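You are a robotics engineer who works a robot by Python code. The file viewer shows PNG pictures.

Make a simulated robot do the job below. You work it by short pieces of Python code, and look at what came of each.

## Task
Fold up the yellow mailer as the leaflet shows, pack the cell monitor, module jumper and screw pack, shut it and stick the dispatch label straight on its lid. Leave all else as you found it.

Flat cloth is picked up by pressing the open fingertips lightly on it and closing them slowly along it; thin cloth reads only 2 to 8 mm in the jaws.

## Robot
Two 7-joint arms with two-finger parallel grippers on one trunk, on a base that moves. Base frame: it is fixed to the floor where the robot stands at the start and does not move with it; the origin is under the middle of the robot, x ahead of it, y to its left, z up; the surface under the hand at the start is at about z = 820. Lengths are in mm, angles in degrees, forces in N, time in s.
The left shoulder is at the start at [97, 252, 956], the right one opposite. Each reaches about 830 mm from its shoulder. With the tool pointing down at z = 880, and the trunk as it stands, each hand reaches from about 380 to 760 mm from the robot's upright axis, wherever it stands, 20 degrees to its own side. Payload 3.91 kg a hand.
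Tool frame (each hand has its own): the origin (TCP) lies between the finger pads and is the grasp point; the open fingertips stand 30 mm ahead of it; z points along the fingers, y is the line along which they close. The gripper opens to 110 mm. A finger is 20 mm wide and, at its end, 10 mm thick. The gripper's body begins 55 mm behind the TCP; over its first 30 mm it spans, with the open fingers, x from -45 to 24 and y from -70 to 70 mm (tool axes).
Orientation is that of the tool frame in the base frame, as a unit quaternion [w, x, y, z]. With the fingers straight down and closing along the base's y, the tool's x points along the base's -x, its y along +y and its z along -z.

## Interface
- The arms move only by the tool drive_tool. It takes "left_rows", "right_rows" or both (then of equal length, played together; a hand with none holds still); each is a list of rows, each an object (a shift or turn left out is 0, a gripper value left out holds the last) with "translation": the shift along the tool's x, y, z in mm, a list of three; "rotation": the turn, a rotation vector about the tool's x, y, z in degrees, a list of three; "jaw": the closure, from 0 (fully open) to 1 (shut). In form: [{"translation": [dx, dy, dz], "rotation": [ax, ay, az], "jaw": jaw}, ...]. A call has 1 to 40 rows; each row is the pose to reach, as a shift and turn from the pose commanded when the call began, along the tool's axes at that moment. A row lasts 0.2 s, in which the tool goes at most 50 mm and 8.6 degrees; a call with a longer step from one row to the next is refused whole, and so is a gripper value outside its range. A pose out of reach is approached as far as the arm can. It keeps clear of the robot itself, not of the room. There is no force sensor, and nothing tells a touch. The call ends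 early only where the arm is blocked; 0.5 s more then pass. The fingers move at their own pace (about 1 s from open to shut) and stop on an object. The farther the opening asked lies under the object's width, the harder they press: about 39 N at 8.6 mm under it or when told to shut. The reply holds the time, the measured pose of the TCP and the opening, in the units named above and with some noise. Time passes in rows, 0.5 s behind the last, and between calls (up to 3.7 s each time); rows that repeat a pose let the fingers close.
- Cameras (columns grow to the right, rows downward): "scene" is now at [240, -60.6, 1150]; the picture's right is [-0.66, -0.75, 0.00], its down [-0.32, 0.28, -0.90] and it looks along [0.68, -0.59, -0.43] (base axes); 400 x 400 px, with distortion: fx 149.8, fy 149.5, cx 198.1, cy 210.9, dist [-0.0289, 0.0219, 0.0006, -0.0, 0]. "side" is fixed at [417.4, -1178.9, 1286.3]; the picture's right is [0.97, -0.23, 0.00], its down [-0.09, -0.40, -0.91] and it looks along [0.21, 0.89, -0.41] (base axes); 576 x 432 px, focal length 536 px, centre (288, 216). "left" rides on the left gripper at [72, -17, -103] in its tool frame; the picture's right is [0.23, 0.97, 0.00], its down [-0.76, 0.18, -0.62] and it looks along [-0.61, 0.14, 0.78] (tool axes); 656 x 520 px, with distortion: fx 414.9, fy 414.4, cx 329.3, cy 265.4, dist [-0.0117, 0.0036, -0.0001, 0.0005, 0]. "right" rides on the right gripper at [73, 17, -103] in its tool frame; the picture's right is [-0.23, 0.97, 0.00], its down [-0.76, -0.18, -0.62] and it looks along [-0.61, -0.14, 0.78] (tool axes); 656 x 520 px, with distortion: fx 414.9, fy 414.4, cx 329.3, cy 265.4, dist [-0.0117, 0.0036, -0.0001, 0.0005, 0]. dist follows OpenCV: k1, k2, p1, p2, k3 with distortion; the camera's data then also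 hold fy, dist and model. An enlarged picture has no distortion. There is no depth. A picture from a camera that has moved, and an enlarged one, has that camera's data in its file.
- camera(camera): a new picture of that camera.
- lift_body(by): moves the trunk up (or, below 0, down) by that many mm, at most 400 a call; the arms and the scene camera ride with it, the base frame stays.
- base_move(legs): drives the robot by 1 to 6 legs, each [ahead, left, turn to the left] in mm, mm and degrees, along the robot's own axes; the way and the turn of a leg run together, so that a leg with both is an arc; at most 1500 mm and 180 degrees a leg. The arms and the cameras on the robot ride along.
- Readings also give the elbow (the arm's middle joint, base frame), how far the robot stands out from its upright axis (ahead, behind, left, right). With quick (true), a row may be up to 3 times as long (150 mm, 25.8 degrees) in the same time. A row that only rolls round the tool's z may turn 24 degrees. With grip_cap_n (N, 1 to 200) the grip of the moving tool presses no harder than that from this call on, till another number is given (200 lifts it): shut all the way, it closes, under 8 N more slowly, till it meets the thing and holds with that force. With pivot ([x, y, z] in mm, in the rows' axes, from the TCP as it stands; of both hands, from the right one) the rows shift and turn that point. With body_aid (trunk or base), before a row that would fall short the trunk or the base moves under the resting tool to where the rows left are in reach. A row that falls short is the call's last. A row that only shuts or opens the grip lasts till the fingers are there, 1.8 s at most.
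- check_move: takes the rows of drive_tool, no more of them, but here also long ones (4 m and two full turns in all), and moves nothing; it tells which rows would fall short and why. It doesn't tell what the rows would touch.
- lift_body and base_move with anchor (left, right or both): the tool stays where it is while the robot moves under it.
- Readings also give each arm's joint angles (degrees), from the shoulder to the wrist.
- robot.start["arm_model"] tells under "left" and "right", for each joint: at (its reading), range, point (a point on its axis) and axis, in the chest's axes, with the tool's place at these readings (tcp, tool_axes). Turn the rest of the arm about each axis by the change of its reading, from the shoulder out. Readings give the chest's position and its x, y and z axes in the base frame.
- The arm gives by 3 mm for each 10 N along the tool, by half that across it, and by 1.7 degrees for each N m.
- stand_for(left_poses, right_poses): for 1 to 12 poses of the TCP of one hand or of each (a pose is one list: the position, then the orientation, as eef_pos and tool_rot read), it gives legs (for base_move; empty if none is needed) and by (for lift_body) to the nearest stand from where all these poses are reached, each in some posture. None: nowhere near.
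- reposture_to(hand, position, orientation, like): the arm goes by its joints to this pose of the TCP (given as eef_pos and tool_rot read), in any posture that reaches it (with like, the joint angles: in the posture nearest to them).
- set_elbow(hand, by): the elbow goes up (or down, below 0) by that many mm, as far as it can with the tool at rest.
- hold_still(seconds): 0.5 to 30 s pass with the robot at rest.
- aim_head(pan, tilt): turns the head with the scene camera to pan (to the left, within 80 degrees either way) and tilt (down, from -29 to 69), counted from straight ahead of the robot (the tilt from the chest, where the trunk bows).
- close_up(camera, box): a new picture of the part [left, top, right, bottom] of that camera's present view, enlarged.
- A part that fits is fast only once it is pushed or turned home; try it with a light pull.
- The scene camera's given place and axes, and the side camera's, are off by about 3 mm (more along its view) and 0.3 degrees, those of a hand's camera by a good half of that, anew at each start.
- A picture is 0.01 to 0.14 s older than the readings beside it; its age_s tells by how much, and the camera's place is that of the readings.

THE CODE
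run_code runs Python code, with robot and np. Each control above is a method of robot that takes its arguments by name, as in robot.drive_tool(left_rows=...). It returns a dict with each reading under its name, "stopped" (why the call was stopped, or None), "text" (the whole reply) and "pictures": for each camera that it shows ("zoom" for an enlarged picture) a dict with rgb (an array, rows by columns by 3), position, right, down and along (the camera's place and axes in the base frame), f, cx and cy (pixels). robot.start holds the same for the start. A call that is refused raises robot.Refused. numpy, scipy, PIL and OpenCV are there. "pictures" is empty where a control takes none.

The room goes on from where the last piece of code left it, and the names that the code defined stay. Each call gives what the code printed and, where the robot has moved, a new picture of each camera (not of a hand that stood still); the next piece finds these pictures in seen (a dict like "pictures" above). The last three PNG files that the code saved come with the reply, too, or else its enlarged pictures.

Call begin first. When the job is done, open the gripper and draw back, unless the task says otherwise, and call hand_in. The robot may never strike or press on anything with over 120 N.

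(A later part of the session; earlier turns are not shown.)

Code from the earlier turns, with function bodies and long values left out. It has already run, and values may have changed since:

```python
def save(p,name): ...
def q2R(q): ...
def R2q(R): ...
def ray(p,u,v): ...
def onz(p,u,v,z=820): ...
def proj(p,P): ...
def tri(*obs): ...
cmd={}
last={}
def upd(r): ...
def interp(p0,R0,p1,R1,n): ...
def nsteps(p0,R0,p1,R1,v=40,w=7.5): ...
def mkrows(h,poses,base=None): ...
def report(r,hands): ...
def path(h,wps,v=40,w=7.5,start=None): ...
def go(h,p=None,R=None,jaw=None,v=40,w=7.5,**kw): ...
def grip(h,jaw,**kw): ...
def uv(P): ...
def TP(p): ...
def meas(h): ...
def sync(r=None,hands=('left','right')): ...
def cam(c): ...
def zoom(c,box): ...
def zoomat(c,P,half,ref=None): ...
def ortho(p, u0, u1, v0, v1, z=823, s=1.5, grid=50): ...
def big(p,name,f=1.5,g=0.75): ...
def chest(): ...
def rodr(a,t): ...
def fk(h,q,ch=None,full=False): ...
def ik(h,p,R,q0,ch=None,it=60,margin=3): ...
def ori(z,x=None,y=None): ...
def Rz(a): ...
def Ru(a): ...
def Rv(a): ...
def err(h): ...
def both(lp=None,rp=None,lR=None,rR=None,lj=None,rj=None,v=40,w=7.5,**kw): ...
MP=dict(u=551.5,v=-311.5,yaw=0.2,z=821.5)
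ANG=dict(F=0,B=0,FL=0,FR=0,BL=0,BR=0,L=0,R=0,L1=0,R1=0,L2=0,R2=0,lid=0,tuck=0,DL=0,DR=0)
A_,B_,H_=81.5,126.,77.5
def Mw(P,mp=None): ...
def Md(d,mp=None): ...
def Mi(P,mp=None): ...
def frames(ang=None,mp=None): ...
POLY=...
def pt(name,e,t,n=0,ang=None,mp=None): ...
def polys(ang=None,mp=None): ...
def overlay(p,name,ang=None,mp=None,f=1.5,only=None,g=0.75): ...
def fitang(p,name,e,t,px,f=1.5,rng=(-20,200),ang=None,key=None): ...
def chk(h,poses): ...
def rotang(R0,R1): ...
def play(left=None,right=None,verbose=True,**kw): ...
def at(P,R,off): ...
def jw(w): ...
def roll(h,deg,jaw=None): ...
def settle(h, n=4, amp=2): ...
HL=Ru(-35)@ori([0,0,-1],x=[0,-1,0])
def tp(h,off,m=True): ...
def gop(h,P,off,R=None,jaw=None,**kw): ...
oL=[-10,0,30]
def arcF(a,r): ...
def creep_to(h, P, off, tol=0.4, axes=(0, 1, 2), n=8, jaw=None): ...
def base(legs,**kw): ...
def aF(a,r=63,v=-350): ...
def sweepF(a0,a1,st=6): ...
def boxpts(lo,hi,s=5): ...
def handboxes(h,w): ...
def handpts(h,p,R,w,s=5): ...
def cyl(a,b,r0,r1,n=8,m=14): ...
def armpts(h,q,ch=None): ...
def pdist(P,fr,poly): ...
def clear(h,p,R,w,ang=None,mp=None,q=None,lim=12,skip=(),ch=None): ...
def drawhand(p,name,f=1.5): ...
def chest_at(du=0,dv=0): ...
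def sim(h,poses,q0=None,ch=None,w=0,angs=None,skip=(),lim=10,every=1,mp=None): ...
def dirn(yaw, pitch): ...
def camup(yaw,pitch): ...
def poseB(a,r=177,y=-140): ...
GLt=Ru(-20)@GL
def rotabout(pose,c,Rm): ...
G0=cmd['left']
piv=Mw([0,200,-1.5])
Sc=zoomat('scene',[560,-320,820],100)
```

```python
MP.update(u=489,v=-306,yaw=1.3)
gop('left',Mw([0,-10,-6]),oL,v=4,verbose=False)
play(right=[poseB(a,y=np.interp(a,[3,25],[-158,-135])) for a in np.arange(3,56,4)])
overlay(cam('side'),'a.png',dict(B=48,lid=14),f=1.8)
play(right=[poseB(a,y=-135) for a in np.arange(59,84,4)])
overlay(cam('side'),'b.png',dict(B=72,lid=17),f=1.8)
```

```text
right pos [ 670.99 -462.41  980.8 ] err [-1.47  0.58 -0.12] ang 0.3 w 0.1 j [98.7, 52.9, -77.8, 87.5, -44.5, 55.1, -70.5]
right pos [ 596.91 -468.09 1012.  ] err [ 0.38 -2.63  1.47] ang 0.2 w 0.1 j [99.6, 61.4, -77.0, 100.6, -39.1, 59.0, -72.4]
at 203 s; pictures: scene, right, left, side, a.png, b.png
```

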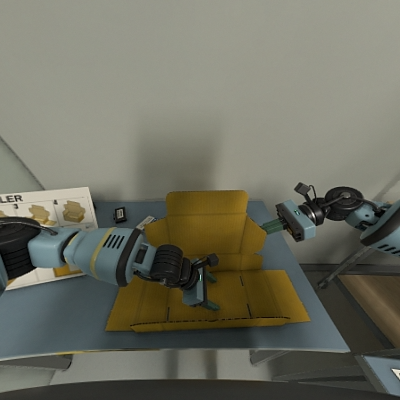

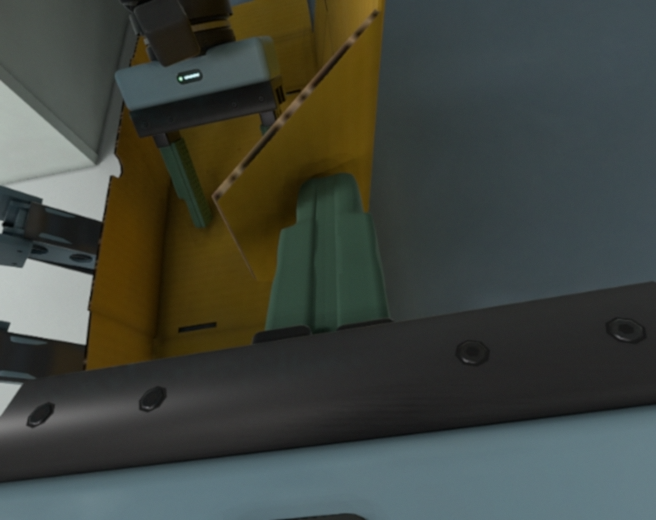

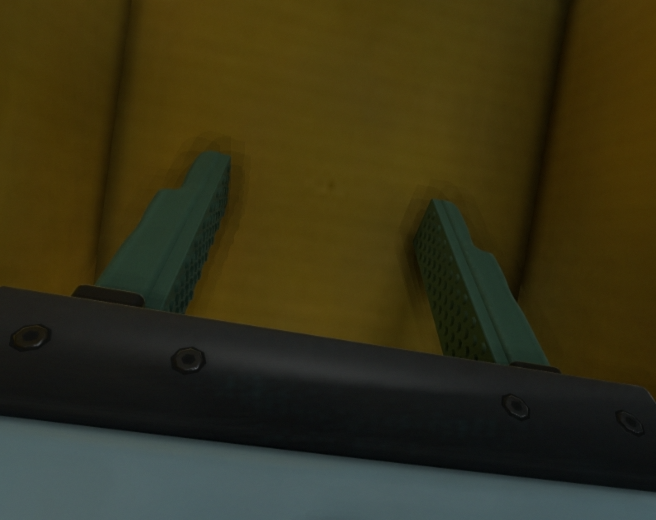

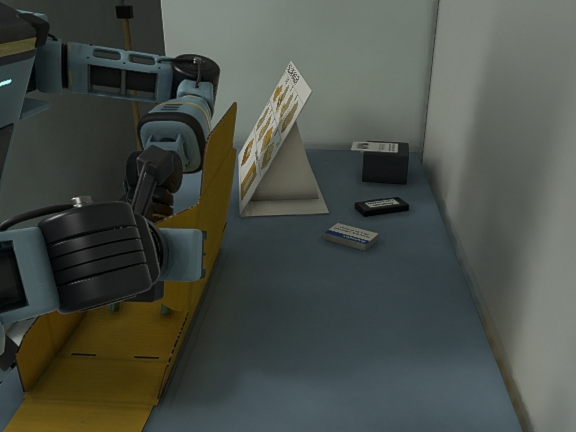

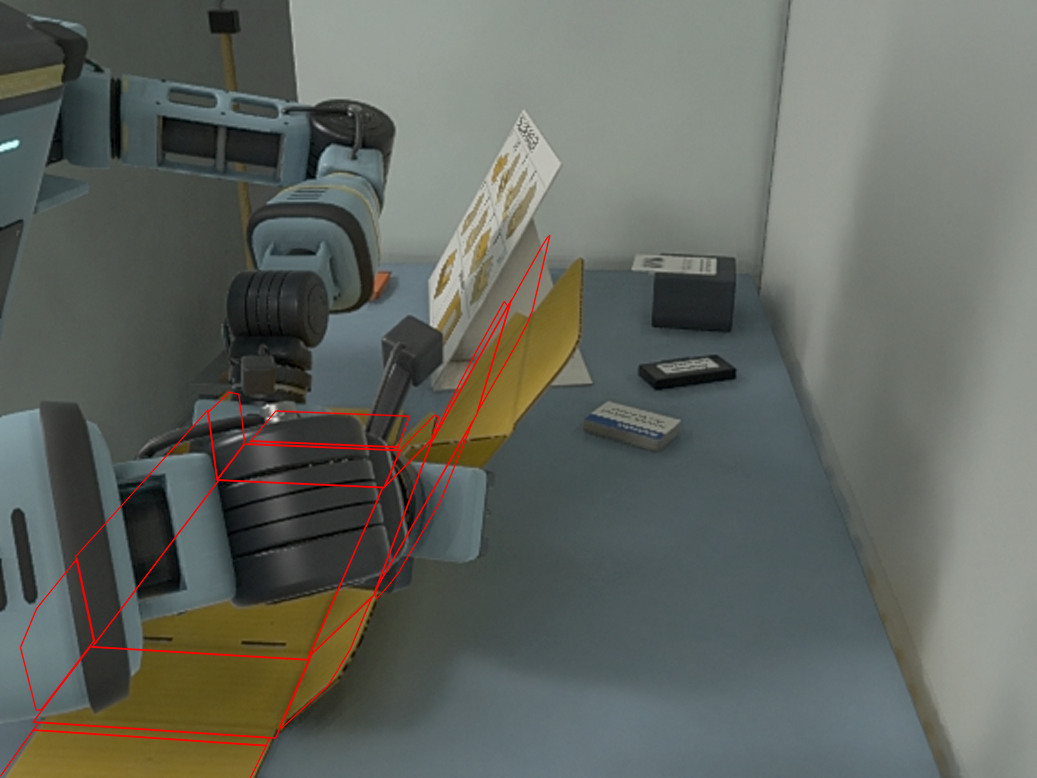

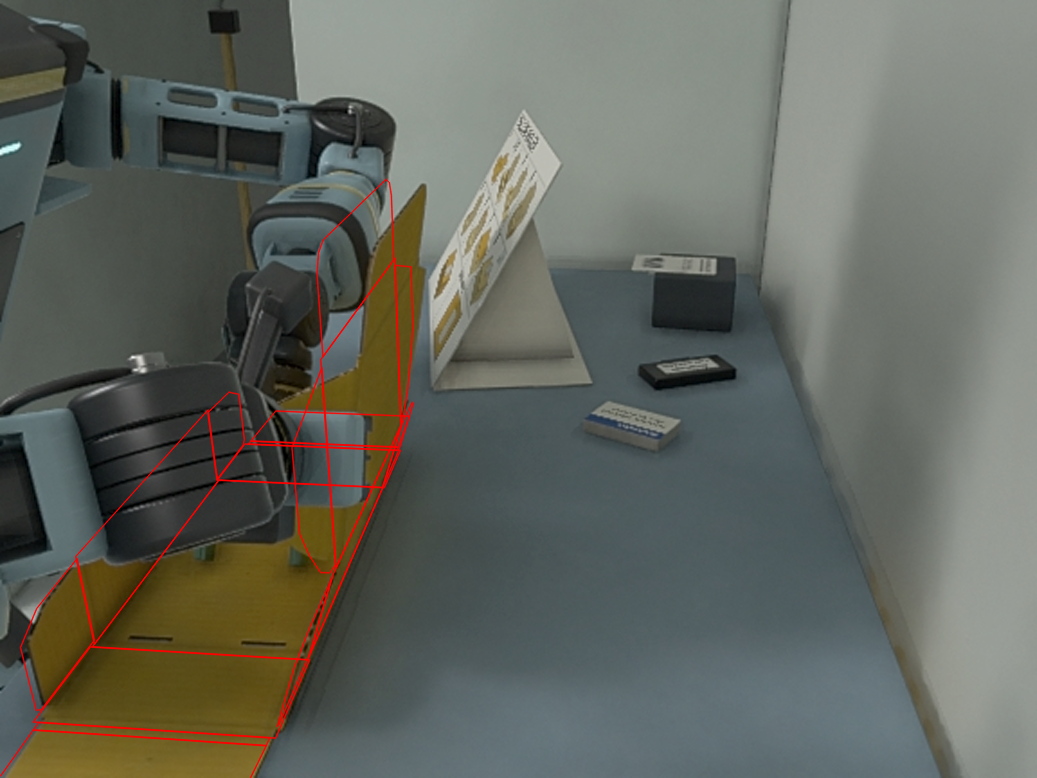

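```python
play(right=[poseB(a,y=-135) for a in np.arange(78,22,-7)])
go('right',cmd['right'][0]+[0,-90,0])
go('right',cmd['right'][0]+[-20,-20,-10])
overlay(cam('side'),'a.png',dict(B=38,lid=0),f=1.8)
overlay(cam('right'),'b.png',dict(B=38,lid=0))
```

```text
right pos [ 722.   -460.48  923.8 ] err [ 0.43 -0.17  0.87] ang 0.4 w 0.1 j [96.4, 46.8, -81.1, 78.0, -47.4, 47.2, -70.2]
right pos [ 720.68 -550.65  922.1 ] err [-0.9  -0.34 -0.83] ang 0.4 w 0.1 j [93.8, 52.1, -76.1, 70.4, -43.2, 58.3, -79.5]
right pos [ 699.11 -569.69  911.3 ] err [-2.47  0.63 -1.63] ang 0.4 w 0.1 j [91.0, 56.1, -75.2, 73.7, -42.2, 58.0, -81.6]
at 208 s; pictures: scene, right, side, a.png, b.png
```

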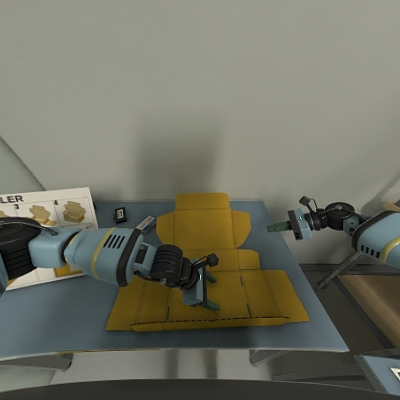

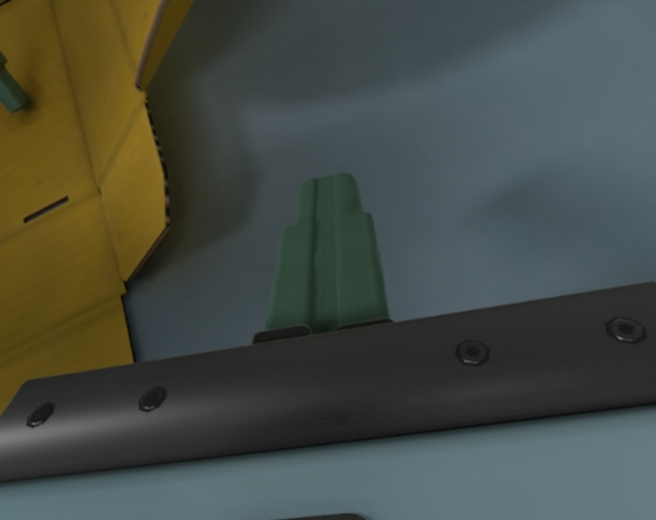

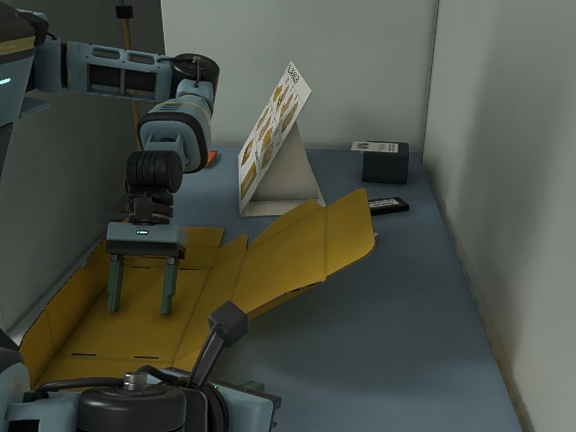

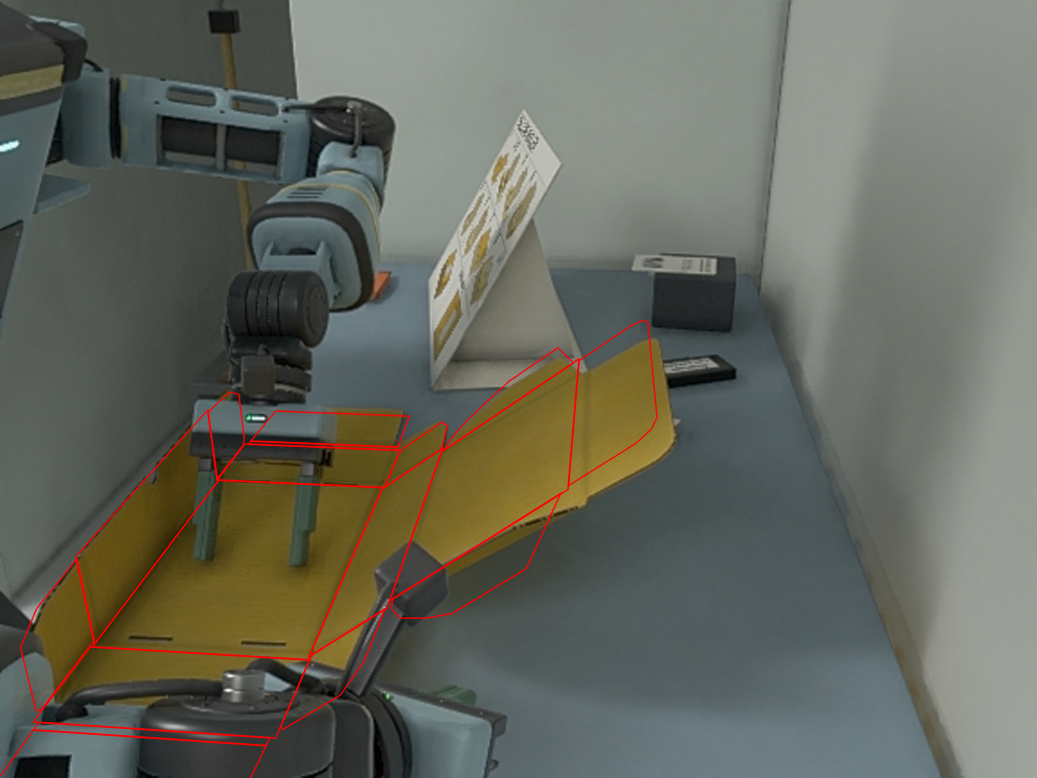

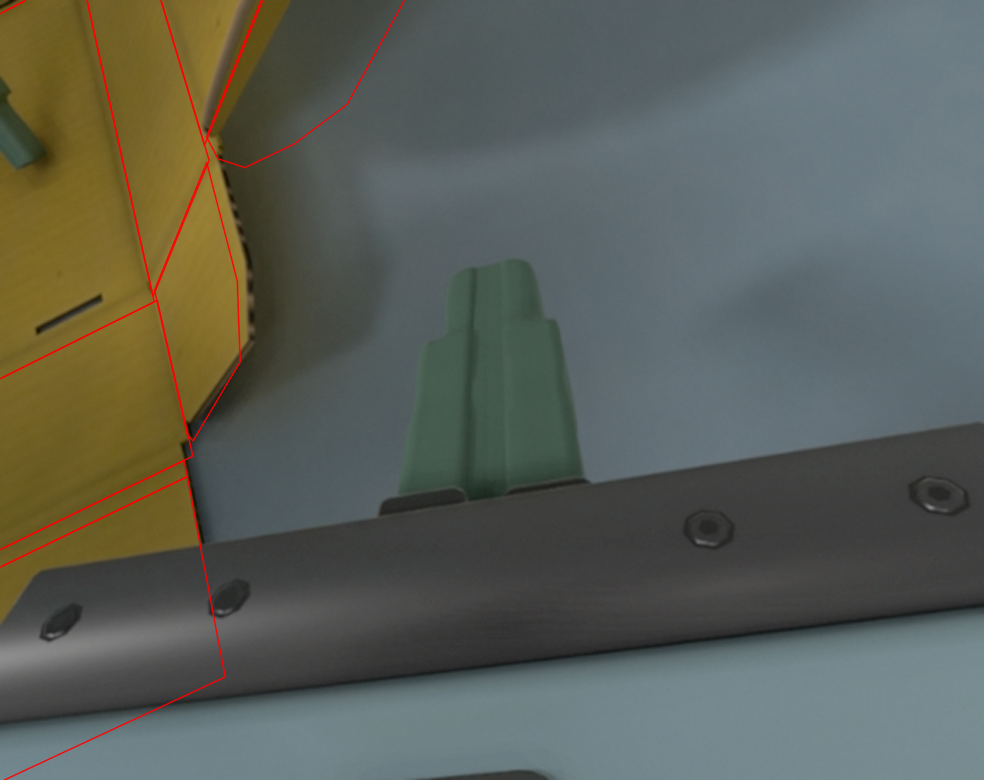

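```python
ANG.update(B=36,lid=-1,DR=22)
def hand_or(yaw,pitch,rl): return camup(yaw,pitch)@Rz(rl)
TIPC=np.array([[x,y,30] for x in(-10,10) for y in(-10,10)],float)
def pushpose(name,e,t,R,ang,side=-1,mp=None,gap=0,corners=TIPC):
    # tip centre over (e,t) of the panel, nearest tip corner on its outer (side=-1) or inner face
    o,E,T_,N=frames(ang,mp)[name]; c=(corners-corners.mean(0))@R.T; d=(-side*(c@N)).max()
    return o+e*E+t*T_+side*(1.5+d+gap)*N-R@corners.mean(0)
def mind(h,p,R,w,ang,q=None,skip=(),mp=None,ch=None,s=7,target=None):
    G=handpts(h,p,R,w,s)
    if q is not None: G.update(armpts(h,q,ch))
    F=frames(ang,mp); best=(1e9,'')
    for k,P in G.items():
        for nm in POLY:
            if nm in skip or (k[0:2] in('f+','f-') and nm in (target or ())): continue
            d=pdist(P,F[nm],POLY[nm]).min()
            if d<best[0]: best=(d,k+'/'+nm)
        m=(P[:,0]>366)&(P[:,1]>-647)
        if m.any() and P[m,2].min()-820<best[0] and not(k[0:2] in('f+','f-') and 'base' in (target or ())): best=(P[m,2].min()-820,k+'/table')
    return best
def angB(a): return dict(B=a,lid=np.interp(a,[36,70,133],[-1,7,12]))
import itertools
for a in [36,60,90,133]:
    res=[]
    for yaw,pitch,rl in itertools.product([90,105,120,135],[10,20,30,45],[-90,-45,0,45,90]):
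        R=hand_or(yaw,pitch,rl); p=pushpose('lid',30,-85,R,angB(a))
        d=mind('right',p,R,0,angB(a),target=('lid',),s=9)
        if d[0]<3: continue
        q,e=ik('right',p,R,last['right_joint angles'])
        if e>1: continue
        res.append((round(d[0],1),d[1],yaw,pitch,rl,np.round(q).astype(int).tolist()))
    print(a); 
    for x in sorted(res,reverse=True)[:10]: print('  ',x)
```

```text
36
60
   (np.float64(10.1), 'f-/DR', 135, 20, -45, [100, 15, -86, 30, -36, 112, -159])
   (np.float64(8.6), 'body/DR', 135, 20, 90, [103, 13, -100, 27, -24, 112, -28])
   (np.float64(8.2), 'f-/DR', 135, 20, 0, [103, 13, -100, 27, -25, 112, -118])
   (np.float64(7.8), 'f-/DR', 135, 30, -45, [98, 20, -74, 45, -52, 106, -151])
   (np.float64(7.1), 'f-/DR', 120, 10, -45, [88, 25, -66, 46, -38, 100, -147])
   (np.float64(6.8), 'f-/DR', 120, 10, 90, [96, 26, -88, 45, -21, 97, -19])
   (np.float64(5.4), 'body/DR', 135, 20, 45, [100, 15, -86, 30, -35, 112, -69])
   (np.float64(4.9), 'f-/DR', 120, 20, -45, [91, 29, -69, 55, -43, 95, -143])
   (np.float64(4.7), 'f-/DR', 120, 10, 0, [91, 26, -74, 45, -32, 99, -104])
   (np.float64(4.1), 'f-/DR', 120, 10, 45, [93, 27, -81, 46, -26, 97, -61])
90
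   (np.float64(17.4), 'f+/DR', 135, 45, 90, [113, 35, -96, 80, -46, 84, -6])
   (np.float64(15.9), 'f+/DR', 135, 30, 90, [107, 34, -94, 71, -35, 91, -13])
   (np.float64(15.3), 'f-/DR', 135, 45, 0, [105, 35, -83, 80, -54, 90, -91])
   (np.float64(15.2), 'f+/DR', 135, 20, 90, [103, 32, -92, 64, -29, 96, -16])
   (np.float64(14.5), 'f-/DR', 135, 30, 0, [99, 33, -79, 71, -44, 96, -97])
   (np.float64(14.4), 'f+/DR', 135, 10, 90, [99, 29, -91, 57, -22, 102, -19])
   (np.float64(14.3), 'f-/DR', 135, 20, 0, [95, 31, -77, 64, -38, 100, -101])
   (np.float64(13.9), 'f-/DR', 135, 30, -45, [95, 32, -72, 70, -49, 98, -140])
   (np.float64(13.9), 'f-/DR', 135, 10, 0, [92, 28, -76, 57, -32, 105, -103])
   (np.float64(13.8), 'f-/DR', 135, 20, 45, [99, 31, -85, 63, -33, 98, -59])
133
   (np.float64(16.4), 'f-/DR', 120, 45, -45, [94, 51, -77, 109, -63, 72, -116])
   (np.float64(16.4), 'f+/DR', 120, 45, 45, [105, 52, -91, 109, -56, 65, -30])
   (np.float64(15.8), 'f-/DR', 135, 45, 45, [105, 45, -91, 101, -54, 77, -42])
   (np.float64(15.8), 'f-/DR', 135, 45, -45, [94, 44, -77, 101, -61, 84, -127])
   (np.float64(15.4), 'f-/DR', 135, 20, 45, [94, 42, -86, 86, -35, 86, -56])
   (np.float64(15.2), 'f-/DR', 135, 30, 45, [98, 44, -88, 92, -42, 82, -51])
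   (np.float64(15.2), 'f-/DR', 135, 30, -45, [88, 43, -73, 92, -50, 88, -135])
   (np.float64(14.4), 'f+/DR', 120, 30, 45, [96, 52, -87, 102, -43, 68, -44])
   (np.float64(14.3), 'f+/DR', 105, 45, 45, [105, 58, -93, 117, -62, 53, -15])
   (np.float64(13.9), 'f-/DR', 135, 45, 0, [100, 45, -84, 101, -57, 80, -84])
at 208 s; pictures: none, as the robot has not moved
```

```python
def angB(a): return dict(B=a,lid=np.interp(a,[36,60,85,133],[-1,6,7,12]))
def poseB2(a,gap=0):
    k=[36,60,85,133]; R=hand_or(np.interp(a,k,[92,112,130,130]),np.interp(a,k,[14,15,28,42]),0)
    return pushpose('lid',np.interp(a,k,[130,90,38,30]),np.interp(a,k,[-95,-90,-85,-80]),R,angB(a),gap=gap),R
As=[36,44,52,60,70,85,100,115,133]
q=sim('right',[poseB2(a) for a in As],angs=[angB(a) for a in As],lim=12)
HL2=Ru(-40)@ori([0,0,-1],x=[0,-1,0])
pL=at(Mw([-12,190,1.5]),Rz(MP['yaw'])@HL2,oL)
for a in [90,110,120,135]: sim('left',[(pL,Rz(MP['yaw'])@HL2)],w=70,angs=[angB(a)],lim=25,skip=['L','L1','L2'])
```

```text
0 [ 751. -424.  936.] e0 [ 93  27 -70  42 -33  77 -96] el [ 457 -650 1038] ['f+/lid 1', 'f+/DR 1', 'f-/lid -1', 'f-/DR -1', 'body/DR -1']
1 [ 725. -423.  954.] e0 [ 94  29 -71  48 -33  81 -94] el [ 453 -663 1045] ['f+/lid 4', 'f+/DR 4', 'f-/lid -1', 'f-/DR -1', 'body/DR -1']
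2 [ 699. -421.  966.] e0 [ 95  31 -71  53 -33  85 -94] el [ 450 -673 1050] ['f+/lid 8', 'f+/DR 9', 'f-/lid 0', 'f-/DR -1', 'body/DR -1']
3 [ 672. -419.  972.] e0 [ 95  32 -72  57 -33  89 -94] el [ 447 -679 1052] ['f+/lid 9', 'f-/lid -0', 'f-/DR 1', 'body/DR 1']
4 [ 642. -415.  968.] e0 [ 97  34 -74  64 -36  90 -93] el [ 444 -687 1058] ['f+/lid 9', 'f-/lid -0', 'f-/DR 4', 'body/DR 6']
5 [ 607. -409.  951.] e0 [ 98  34 -78  70 -43  93 -95] el [ 446 -688 1064] ['f+/lid 8', 'f-/lid 0', 'f-/DR 12']
6 [ 573. -407.  950.] e0 [ 98  40 -79  83 -46  87 -90] el [ 429 -715 1069] ['f+/lid 7', 'f-/lid 0']
7 [ 544. -405.  942.] e0 [ 98  44 -80  93 -50  82 -86] el [ 417 -733 1073] ['f+/lid 6', 'f-/lid -0']
8 [ 515. -403.  923.] e0 [ 98  46 -83 102 -56  77 -82] el [ 406 -745 1074] ['f+/lid 4', 'f-/lid 0']
0 [ 472. -105.  852.] e0 [ 112   64 -116  128  -85   32  -38] el [ 338  267 1123] ['f+/FL 18', 'f+/table 3', 'f-/table 3']
0 [ 472. -105.  852.] e0 [ 112   64 -116  128  -85   32  -38] el [ 338  267 1123] ['f+/FL 18', 'f+/table 3', 'f-/BL 23', 'f-/table 3', 'cam/DL 4']
0 [ 472. -105.  852.] e0 [ 112   64 -116  128  -85   32  -38] el [ 338  267 1123] ['f+/FL 18', 'f+/table 3', 'f-/BL 13', 'f-/table 3', 'cam/DL 23']
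0 [ 472. -105.  852.] e0 [ 112   64 -116  128  -85   32  -38] el [ 338  267 1123] ['f+/FL 18', 'f+/table 3', 'f-/BL -0', 'f-/table 3']
at 208 s; pictures: none, as the robot has not moved
```

```python
for a,e in [(36,130),(50,110),(65,75)]:
    res=[]
    for yaw,pitch,rl in itertools.product([85,95,105,115],[0,8,16],[-60,-45,-30,0,30,45,60]):
        R=hand_or(yaw,pitch,rl); p=pushpose('lid',e,-102,R,angB(a))
        q,er=ik('right',p,R,last['right_joint angles'])
        if er>1: continue
        G=handpts('right',p,R,0,8); G.update(armpts('right',q)); F=frames(angB(a))
        d=min((pdist(G[k],F[nm],POLY[nm]).min(),k+nm) for k in('body','cam','wrist','j6') for nm in('DR','lid','BR','tuck'))
        res.append((round(float(d[0]),1),d[1],yaw,pitch,rl,np.round(q).astype(int).tolist(),int(G['fore'][:,2].min())))
    print(a)
    for x in sorted(res,reverse=True)[:8]: print('  ',x)
HL2=Rz(MP['yaw'])@Ru(-48)@ori([0,0,-1],x=[0,-1,0])
pL=at(Mw([-20,197,1.5]),HL2,oL)
for a in [100,110,120,135]: sim('left',[(pL,HL2)],w=66,angs=[angB(a)],lim=25,skip=['L','L1','L2'])
```

```text
36
   (11.9, 'bodyDR', 95, 8, -60, [92, 19, -59, 26, -38, 90, -161], 913)
   (10.2, 'bodyDR', 95, 8, -45, [92, 20, -62, 27, -35, 89, -146], 915)
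   (8.7, 'bodyDR', 85, 0, -45, [82, 28, -56, 47, -30, 73, -144], 881)
   (7.8, 'bodyDR', 95, 8, -30, [93, 21, -64, 28, -33, 89, -131], 916)
   (6.8, 'bodyDR', 95, 8, 60, [96, 22, -78, 28, -21, 87, -44], 920)
   (6.8, 'bodyDR', 85, 0, -60, [81, 27, -53, 46, -32, 74, -158], 879)
   (6.3, 'bodyDR', 95, 8, 45, [95, 21, -75, 27, -23, 88, -59], 919)
   (6.2, 'bodyDR', 95, 8, 30, [95, 20, -73, 25, -25, 89, -74], 918)
50
   (29.1, 'bodyDR', 105, 0, -45, [89, 25, -60, 39, -30, 95, -143], 911)
   (28.9, 'bodyDR', 105, 0, -60, [88, 24, -57, 39, -32, 96, -157], 910)
   (27.8, 'bodyDR', 115, 16, -60, [99, 17, -65, 25, -43, 107, -162], 968)
   (25.3, 'bodyDR', 115, 16, -45, [99, 18, -67, 27, -41, 106, -146], 969)
   (23.1, 'bodyDR', 105, 0, -30, [90, 24, -63, 37, -28, 96, -129], 911)
   (22.2, 'bodyDR', 105, 8, -45, [91, 28, -62, 45, -34, 91, -140], 937)
   (21.9, 'bodyDR', 115, 16, -30, [100, 17, -70, 24, -39, 107, -133], 969)
   (21.9, 'bodyDR', 105, 8, -60, [90, 27, -60, 45, -36, 92, -154], 936)
65
   (44.8, 'bodyDR', 115, 0, -60, [85, 29, -58, 51, -31, 99, -156], 905)
   (40.6, 'bodyDR', 115, 8, -60, [87, 31, -61, 56, -36, 96, -154], 932)
   (40.2, 'bodyDR', 115, 0, -45, [86, 29, -61, 51, -29, 99, -142], 906)
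   (36.5, 'bodyDR', 115, 8, -45, [89, 32, -63, 55, -34, 95, -140], 932)
   (34.3, 'bodyDR', 115, 0, -30, [87, 29, -64, 50, -27, 98, -128], 907)
   (32.7, 'bodyDR', 115, 16, -45, [91, 34, -66, 60, -39, 92, -137], 959)
   (32.0, 'bodyDR', 115, 16, -60, [90, 34, -63, 61, -40, 93, -151], 958)
   (32.0, 'bodyDR', 105, 0, -60, [79, 36, -56, 65, -30, 84, -153], 901)
0 [464. -94. 851.] e0 [ 111   68 -119  126  -68   27  -59] el [ 315  279 1119] ['f+/FL 12', 'f+/table 3', 'f-/table 3']
0 [464. -94. 851.] e0 [ 111   68 -119  126  -68   27  -59] el [ 315  279 1119] ['f+/FL 12', 'f+/table 3', 'f-/table 3']
0 [464. -94. 851.] e0 [ 111   68 -119  126  -68   27  -59] el [ 315  279 1119] ['f+/FL 12', 'f+/table 3', 'f-/table 3']
0 [464. -94. 851.] e0 [ 111   68 -119  126  -68   27  -59] el [ 315  279 1119] ['f+/FL 12', 'f+/table 3', 'f-/BL 12', 'f-/table 3']
at 208 s; pictures: none, as the robot has not moved
```

```python
def poseB2(a,gap=0):
    k=[36,50,65,85,133]; R=hand_or(np.interp(a,k,[92,103,115,128,128]),np.interp(a,k,[6,8,16,28,42]),-45)
    return pushpose('lid',np.interp(a,k,[130,110,75,40,30]),np.interp(a,k,[-100,-100,-95,-88,-82]),R,angB(a),gap=gap),R
As=[36,50,65,85,100,115,135]
q=sim('right',[poseB2(a) for a in As],angs=[angB(a) for a in As],lim=12)
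gop('left',Mw([0,-10,40]),oL,v=15,verbose=False)
go('left',pL+[0,0,45],HL2,jw(66),v=25)
go('left',pL+[0,0,5],v=12,verbose=False); go('left',pL+[0,0,-8],v=4); print(tp('left',oL))
p,R=poseB2(36,gap=18)
go('right',p+[0,-120,0],R)
go('right',p,R,v=20)
overlay(cam('right'),'b.png')
```

```text
0 [ 750. -430.  934.] e0 [  89   24  -60   36  -34   83 -144] el [ 455 -634 1018] ['f+/lid -1', 'f+/DR -1', 'f-/lid 1', 'f-/DR 1', 'body/DR 8']
1 [ 705. -430.  965.] e0 [  90   29  -61   49  -34   88 -139] el [ 445 -665 1026] ['f+/lid 1', 'f+/DR 2', 'f-/lid 0', 'f-/DR 1']
2 [ 655. -424.  966.] e0 [  91   33  -65   61  -39   92 -137] el [ 438 -684 1036] ['f+/lid 3', 'f+/DR 9', 'f-/lid 0', 'f-/DR 4']
3 [ 607. -413.  953.] e0 [  94   35  -70   72  -47   94 -137] el [ 439 -691 1048] ['f+/lid 4', 'f-/lid 0', 'f-/DR 10']
4 [ 575. -411.  952.] e0 [  93   40  -71   84  -50   89 -132] el [ 422 -717 1052] ['f+/lid 5', 'f-/lid 0']
5 [ 544. -408.  943.] e0 [  93   44  -73   94  -54   84 -128] el [ 408 -735 1053] ['f+/lid 6', 'f-/lid 0']
6 [ 511. -405.  919.] e0 [  91   47  -75  104  -60   78 -124] el [ 394 -749 1051] ['f+/lid 6', 'f-/lid 0']
left pos [465.67 -92.98 897.  ] err [1.49 0.93 1.49] ang 0.4 w 65.7 j [105.0, 72.8, -103.3, 130.2, -71.0, 35.6, -51.5]
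left pos [465.   -97.36 849.7 ] err [ 0.82 -3.45  7.19] ang 0.8 w 65.7 j [101.0, 69.6, -107.4, 125.7, -70.7, 29.9, -57.8]
[ 465.39 -113.31  822.4 ]
EXTRA ['right hand out of reach, approached as far as the arm can: row 7 (row 7: the arm is stretched; short by 4.0 mm and 4.0 degrees)']
STOPPED None
right wanted [ 760.32 -549.71  919.04]
right pos [ 748.06 -553.32  918.2 ] err [0. 0. 0.] ang 0.0 w 0.1 j [93.9, 24.5, -61.8, 11.9, -34.7, 98.9, -144.0]
Traceback (most recent call last):
  File "code47", line 10, in <module>
    go('right',p+[0,-120,0],R)
    ~~^^^^^^^^^^^^^^^^^^^^^^^^
  File "code4", line 58, in go
    return play(**{h:path(h,[(p,R,jaw)],v,w)},**kw)
  File "code20", line 19, in play
    sync(r,list(T)); report(r,T); raise RuntimeError('move fell short')
                                  ^^^^^^^^^^^^^^^^^^^^^^^^^^^^^^^^^^^^^
RuntimeError: move fell short
at 215 s; pictures: scene, right, left, side
```

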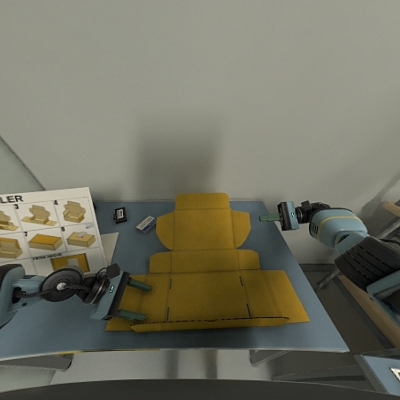

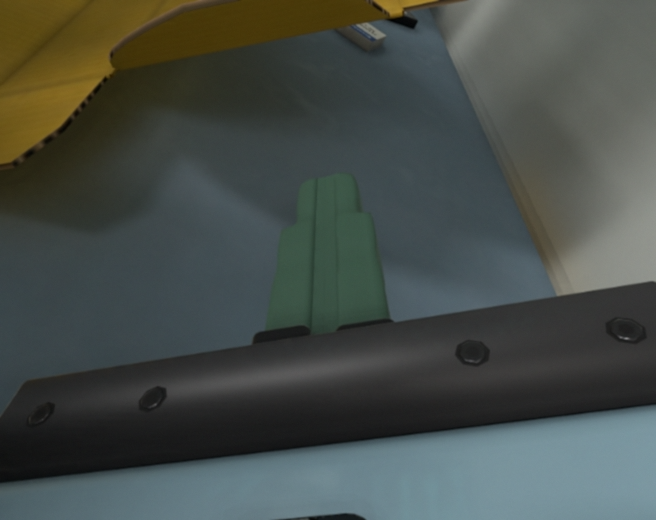

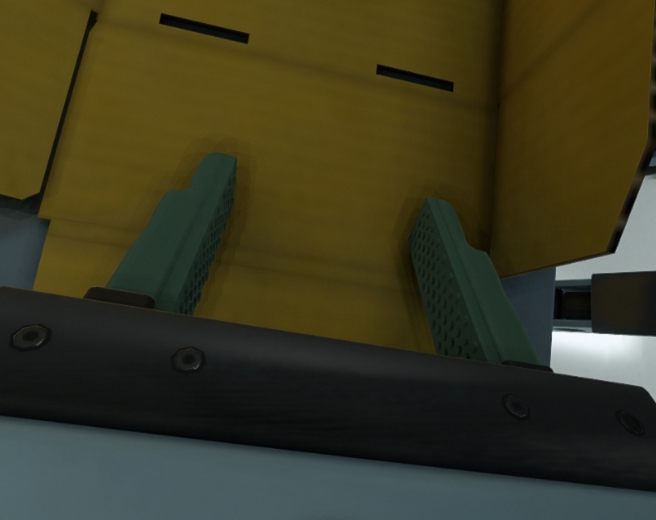

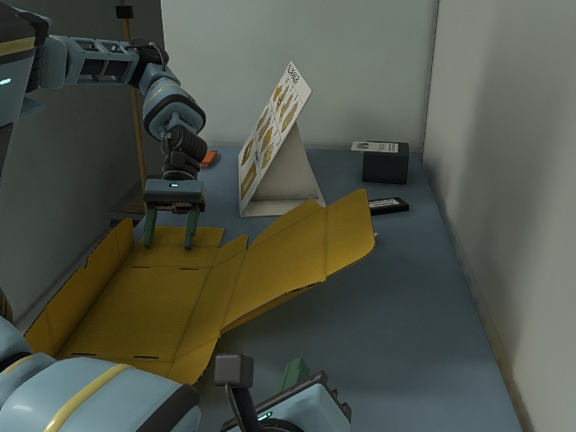

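```python
p,R=poseB2(36,gap=16)
go('right',p+[-8,-70,-4],Rz(-10)@R)
go('right',p+[-6,0,-4],Rz(-3)@R,v=20)
overlay(cam('left'),'a.png');overlay(cam('right'),'b.png')
```

```text
right pos [ 751.09 -500.44  918.  ] err [-0.08 -0.71  1.32] ang 0.3 w 0.1 j [83.9, 32.7, -57.3, 42.4, -31.9, 76.8, -144.0]
right pos [ 754.35 -430.28  916.5 ] err [ 1.17 -0.55 -0.18] ang 0.1 w 0.1 j [87.2, 23.1, -58.9, 35.3, -34.4, 80.4, -145.2]
at 218 s; pictures: scene, right, side, a.png, b.png
```

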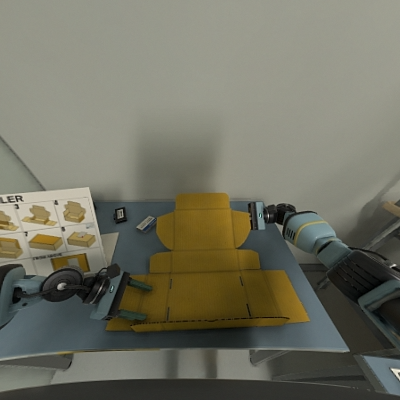

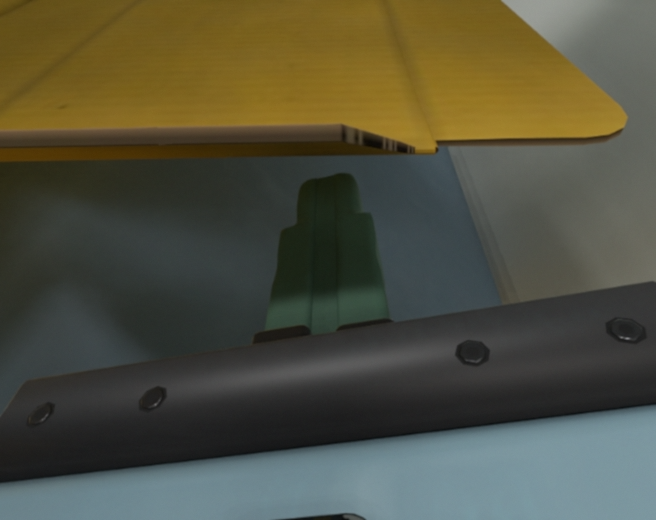

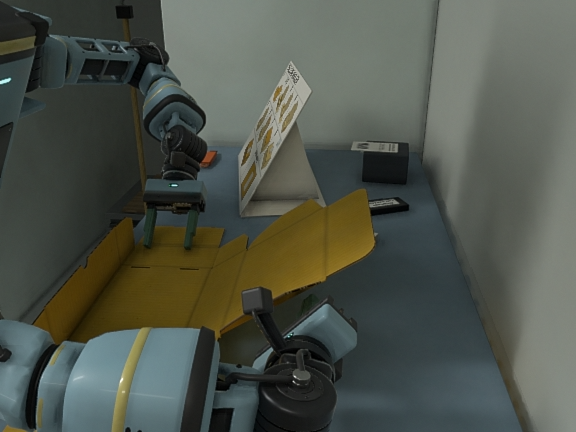

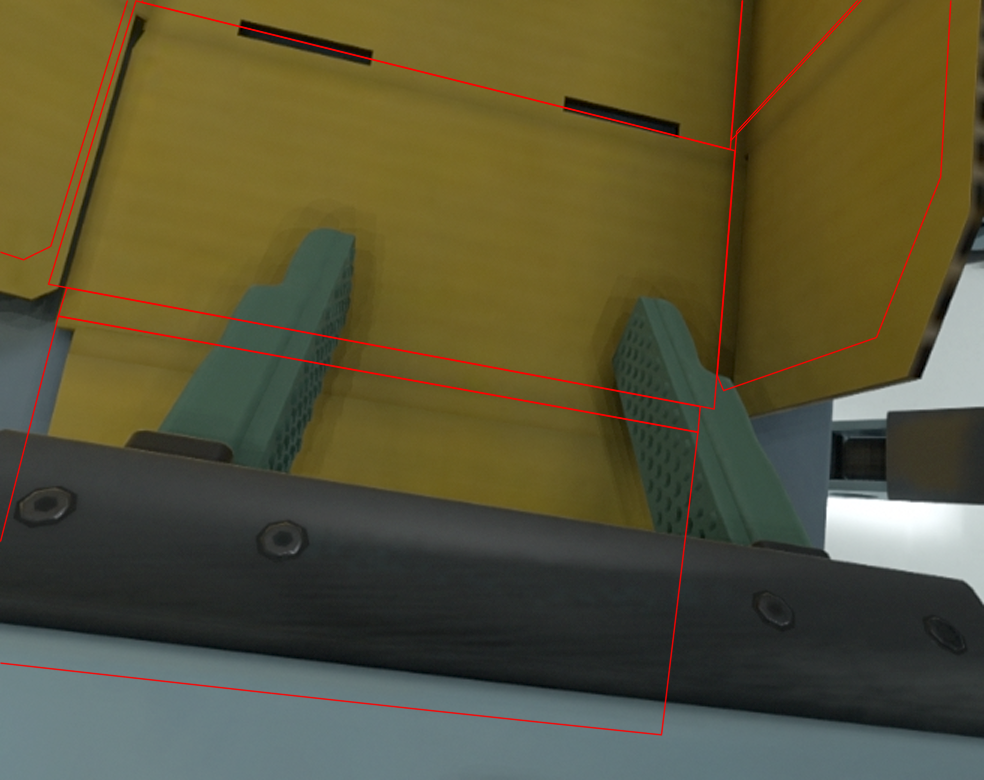

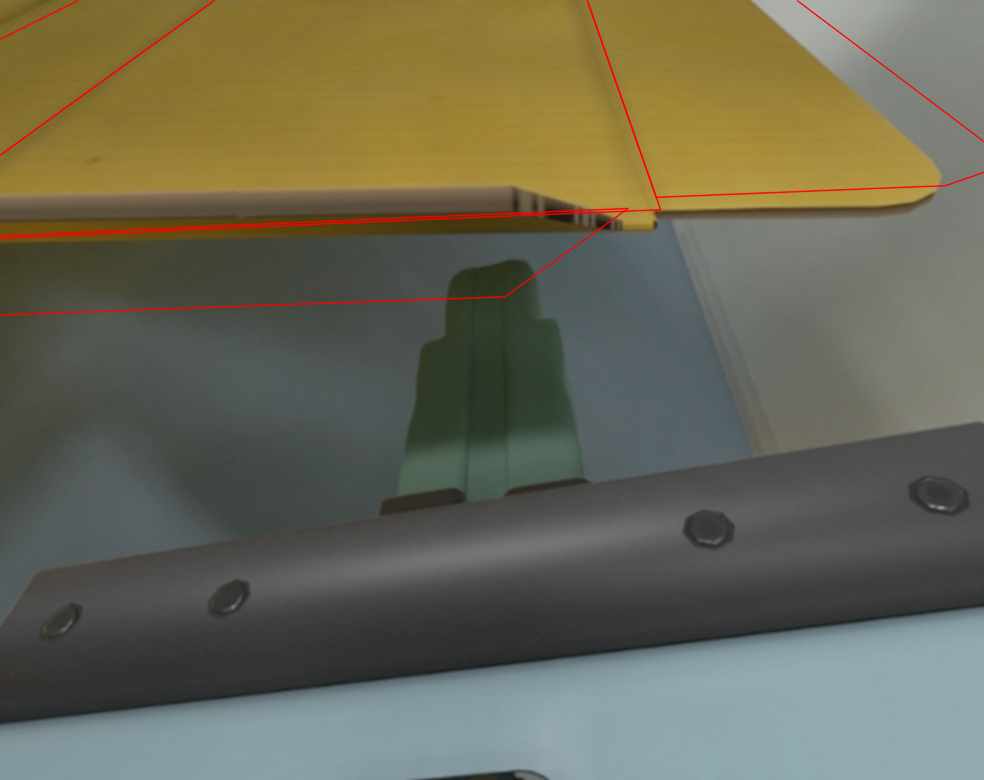

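```python
ANG['DR']=35; MP.update(u=488.5,v=-304,yaw=1.5)
play(right=path('right',[poseB2(36)],v=10)+[poseB2(a) for a in np.arange(39,91,3)])
overlay(cam('side'),'a.png',angB(90),f=1.8)
play(right=[poseB2(a) for a in np.arange(92,129,3)])
overlay(cam('side'),'b.png',angB(128),f=1.8)
play(right=[poseB2(a) for a in np.arange(122,66,-5)])
overlay(cam('side'),'c.png',dict(B=87,lid=0),f=1.8)
```

```text
right pos [ 595.59 -409.54  955.4 ] err [-0.31  0.06  1.85] ang 0.2 w 0.1 j [95.0, 36.6, -72.7, 76.1, -46.4, 91.4, -135.2]
right pos [ 521.61 -404.78  929.4 ] err [ 0.64 -0.64  0.8 ] ang 0.2 w 0.1 j [94.2, 46.3, -76.7, 101.1, -56.6, 79.0, -124.9]
right pos [ 648.63 -420.48  966.2 ] err [-0.35 -0.32  0.44] ang 0.4 w 0.1 j [92.8, 33.7, -68.4, 62.0, -37.7, 91.1, -137.4]
at 228 s; pictures: scene, right, side, a.png, b.png, c.png
```

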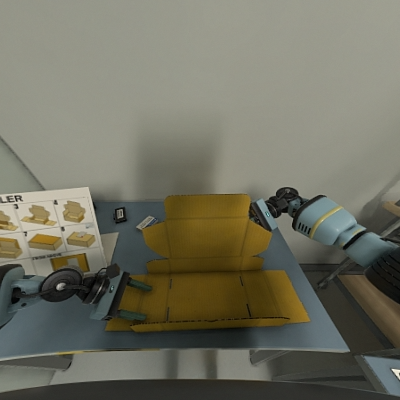

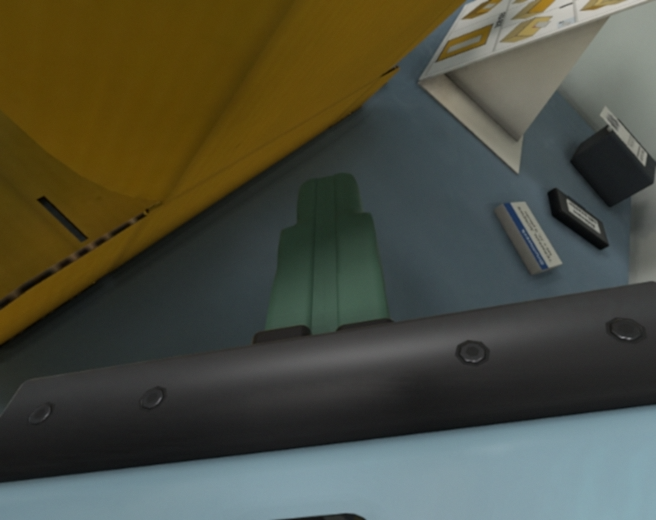

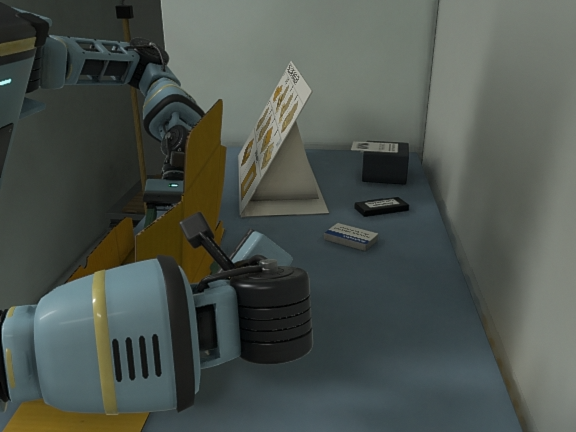

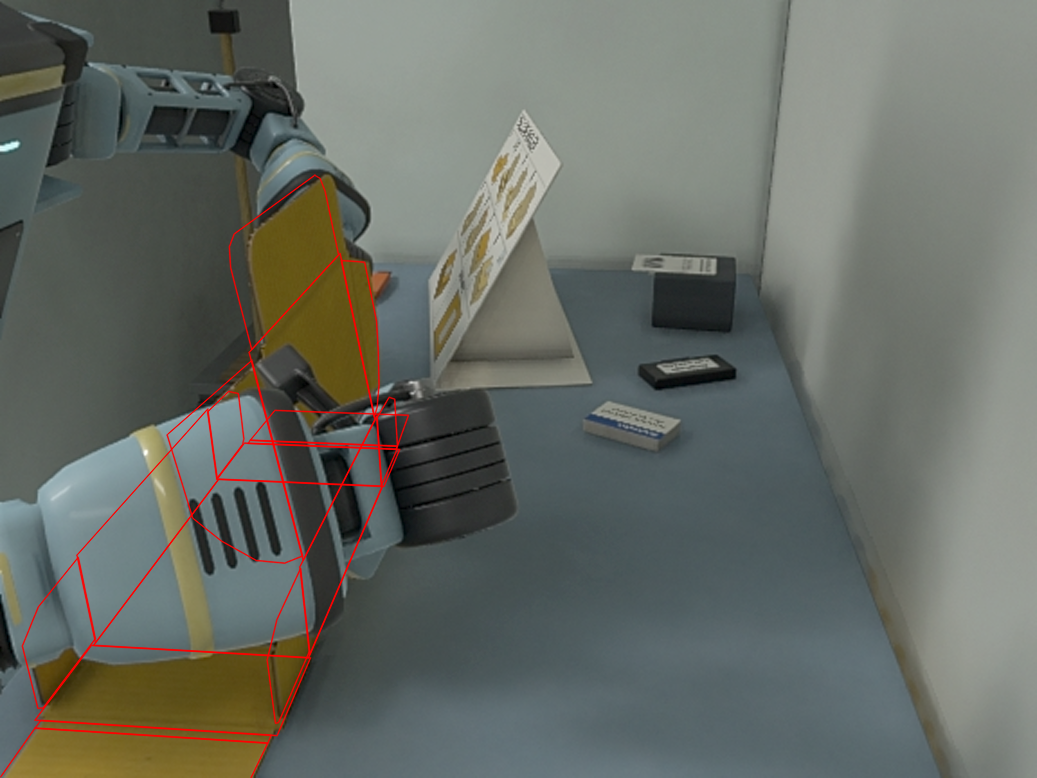

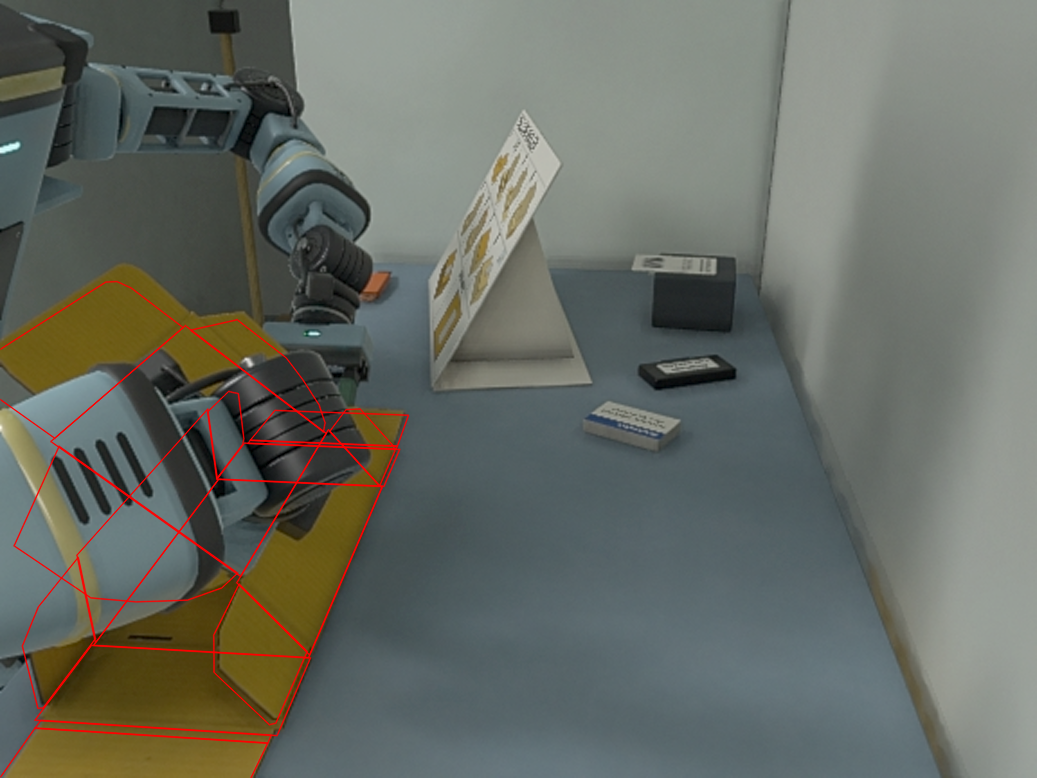

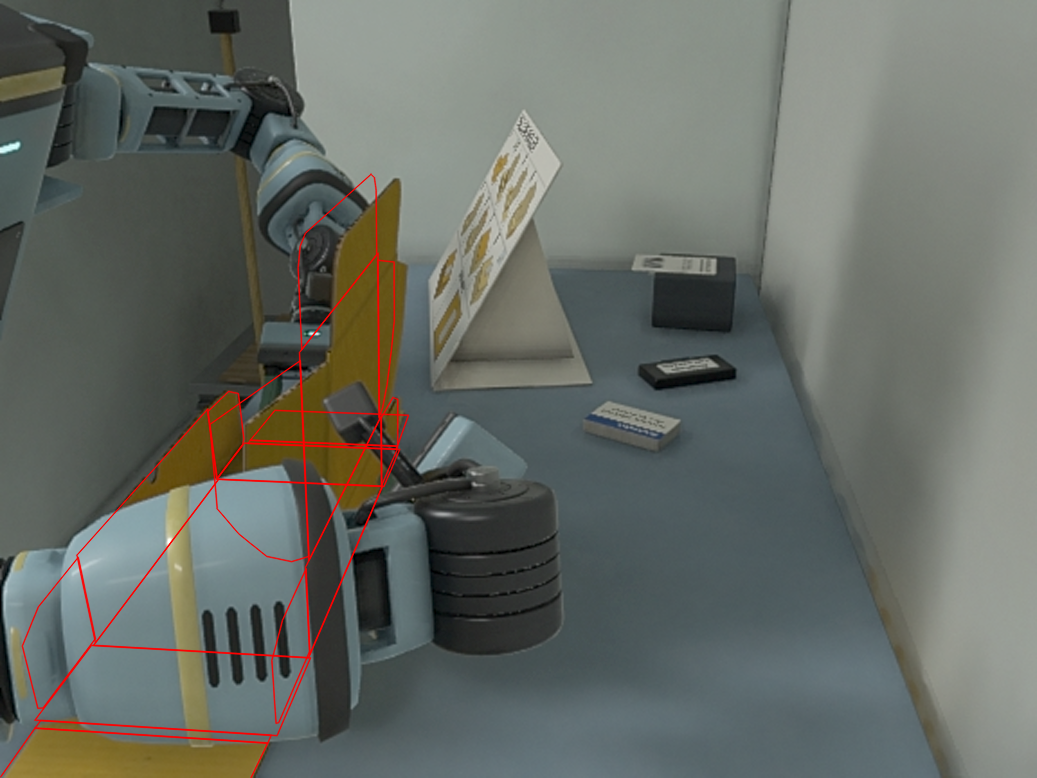

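```python
play(right=[poseB2(a) for a in list(np.arange(72,126,6))+[128,131,134,136,137.5]])
play(right=[poseB2(a) for a in np.arange(132,66,-6)])
go('right',cmd['right'][0]+[10,-130,40],Rz(-25)@cmd['right'][1])
go('right',[560,-600,1060],camup(80,50))
overlay(cam('side'),'c.png',dict(B=90,lid=0),f=1.8)
overlay(cam('right'),'b.png',dict(B=90,lid=0))
```

```text
right pos [ 507.77 -405.57  916.7 ] err [ 0.61 -2.1   1.25] ang 0.3 w 0.1 j [92.5, 47.5, -77.0, 104.2, -59.2, 77.4, -123.8]
right pos [ 636.14 -417.6   962.4 ] err [ 0.1  -0.03 -1.43] ang 0.4 w 0.1 j [92.9, 34.0, -68.5, 64.9, -40.5, 92.2, -136.5]
right pos [ 643.48 -547.89 1003.9 ] err [-2.57 -0.32  0.07] ang 0.1 w 0.1 j [89.5, 56.8, -62.7, 77.6, -35.8, 78.9, -129.2]
right pos [ 561.02 -602.52 1061.2 ] err [ 1.02 -2.52  1.2 ] ang 0.2 w 0.1 j [105.7, 77.5, -67.9, 107.6, -57.8, 76.6, -50.9]
at 237 s; pictures: scene, right, side, c.png, b.png
```

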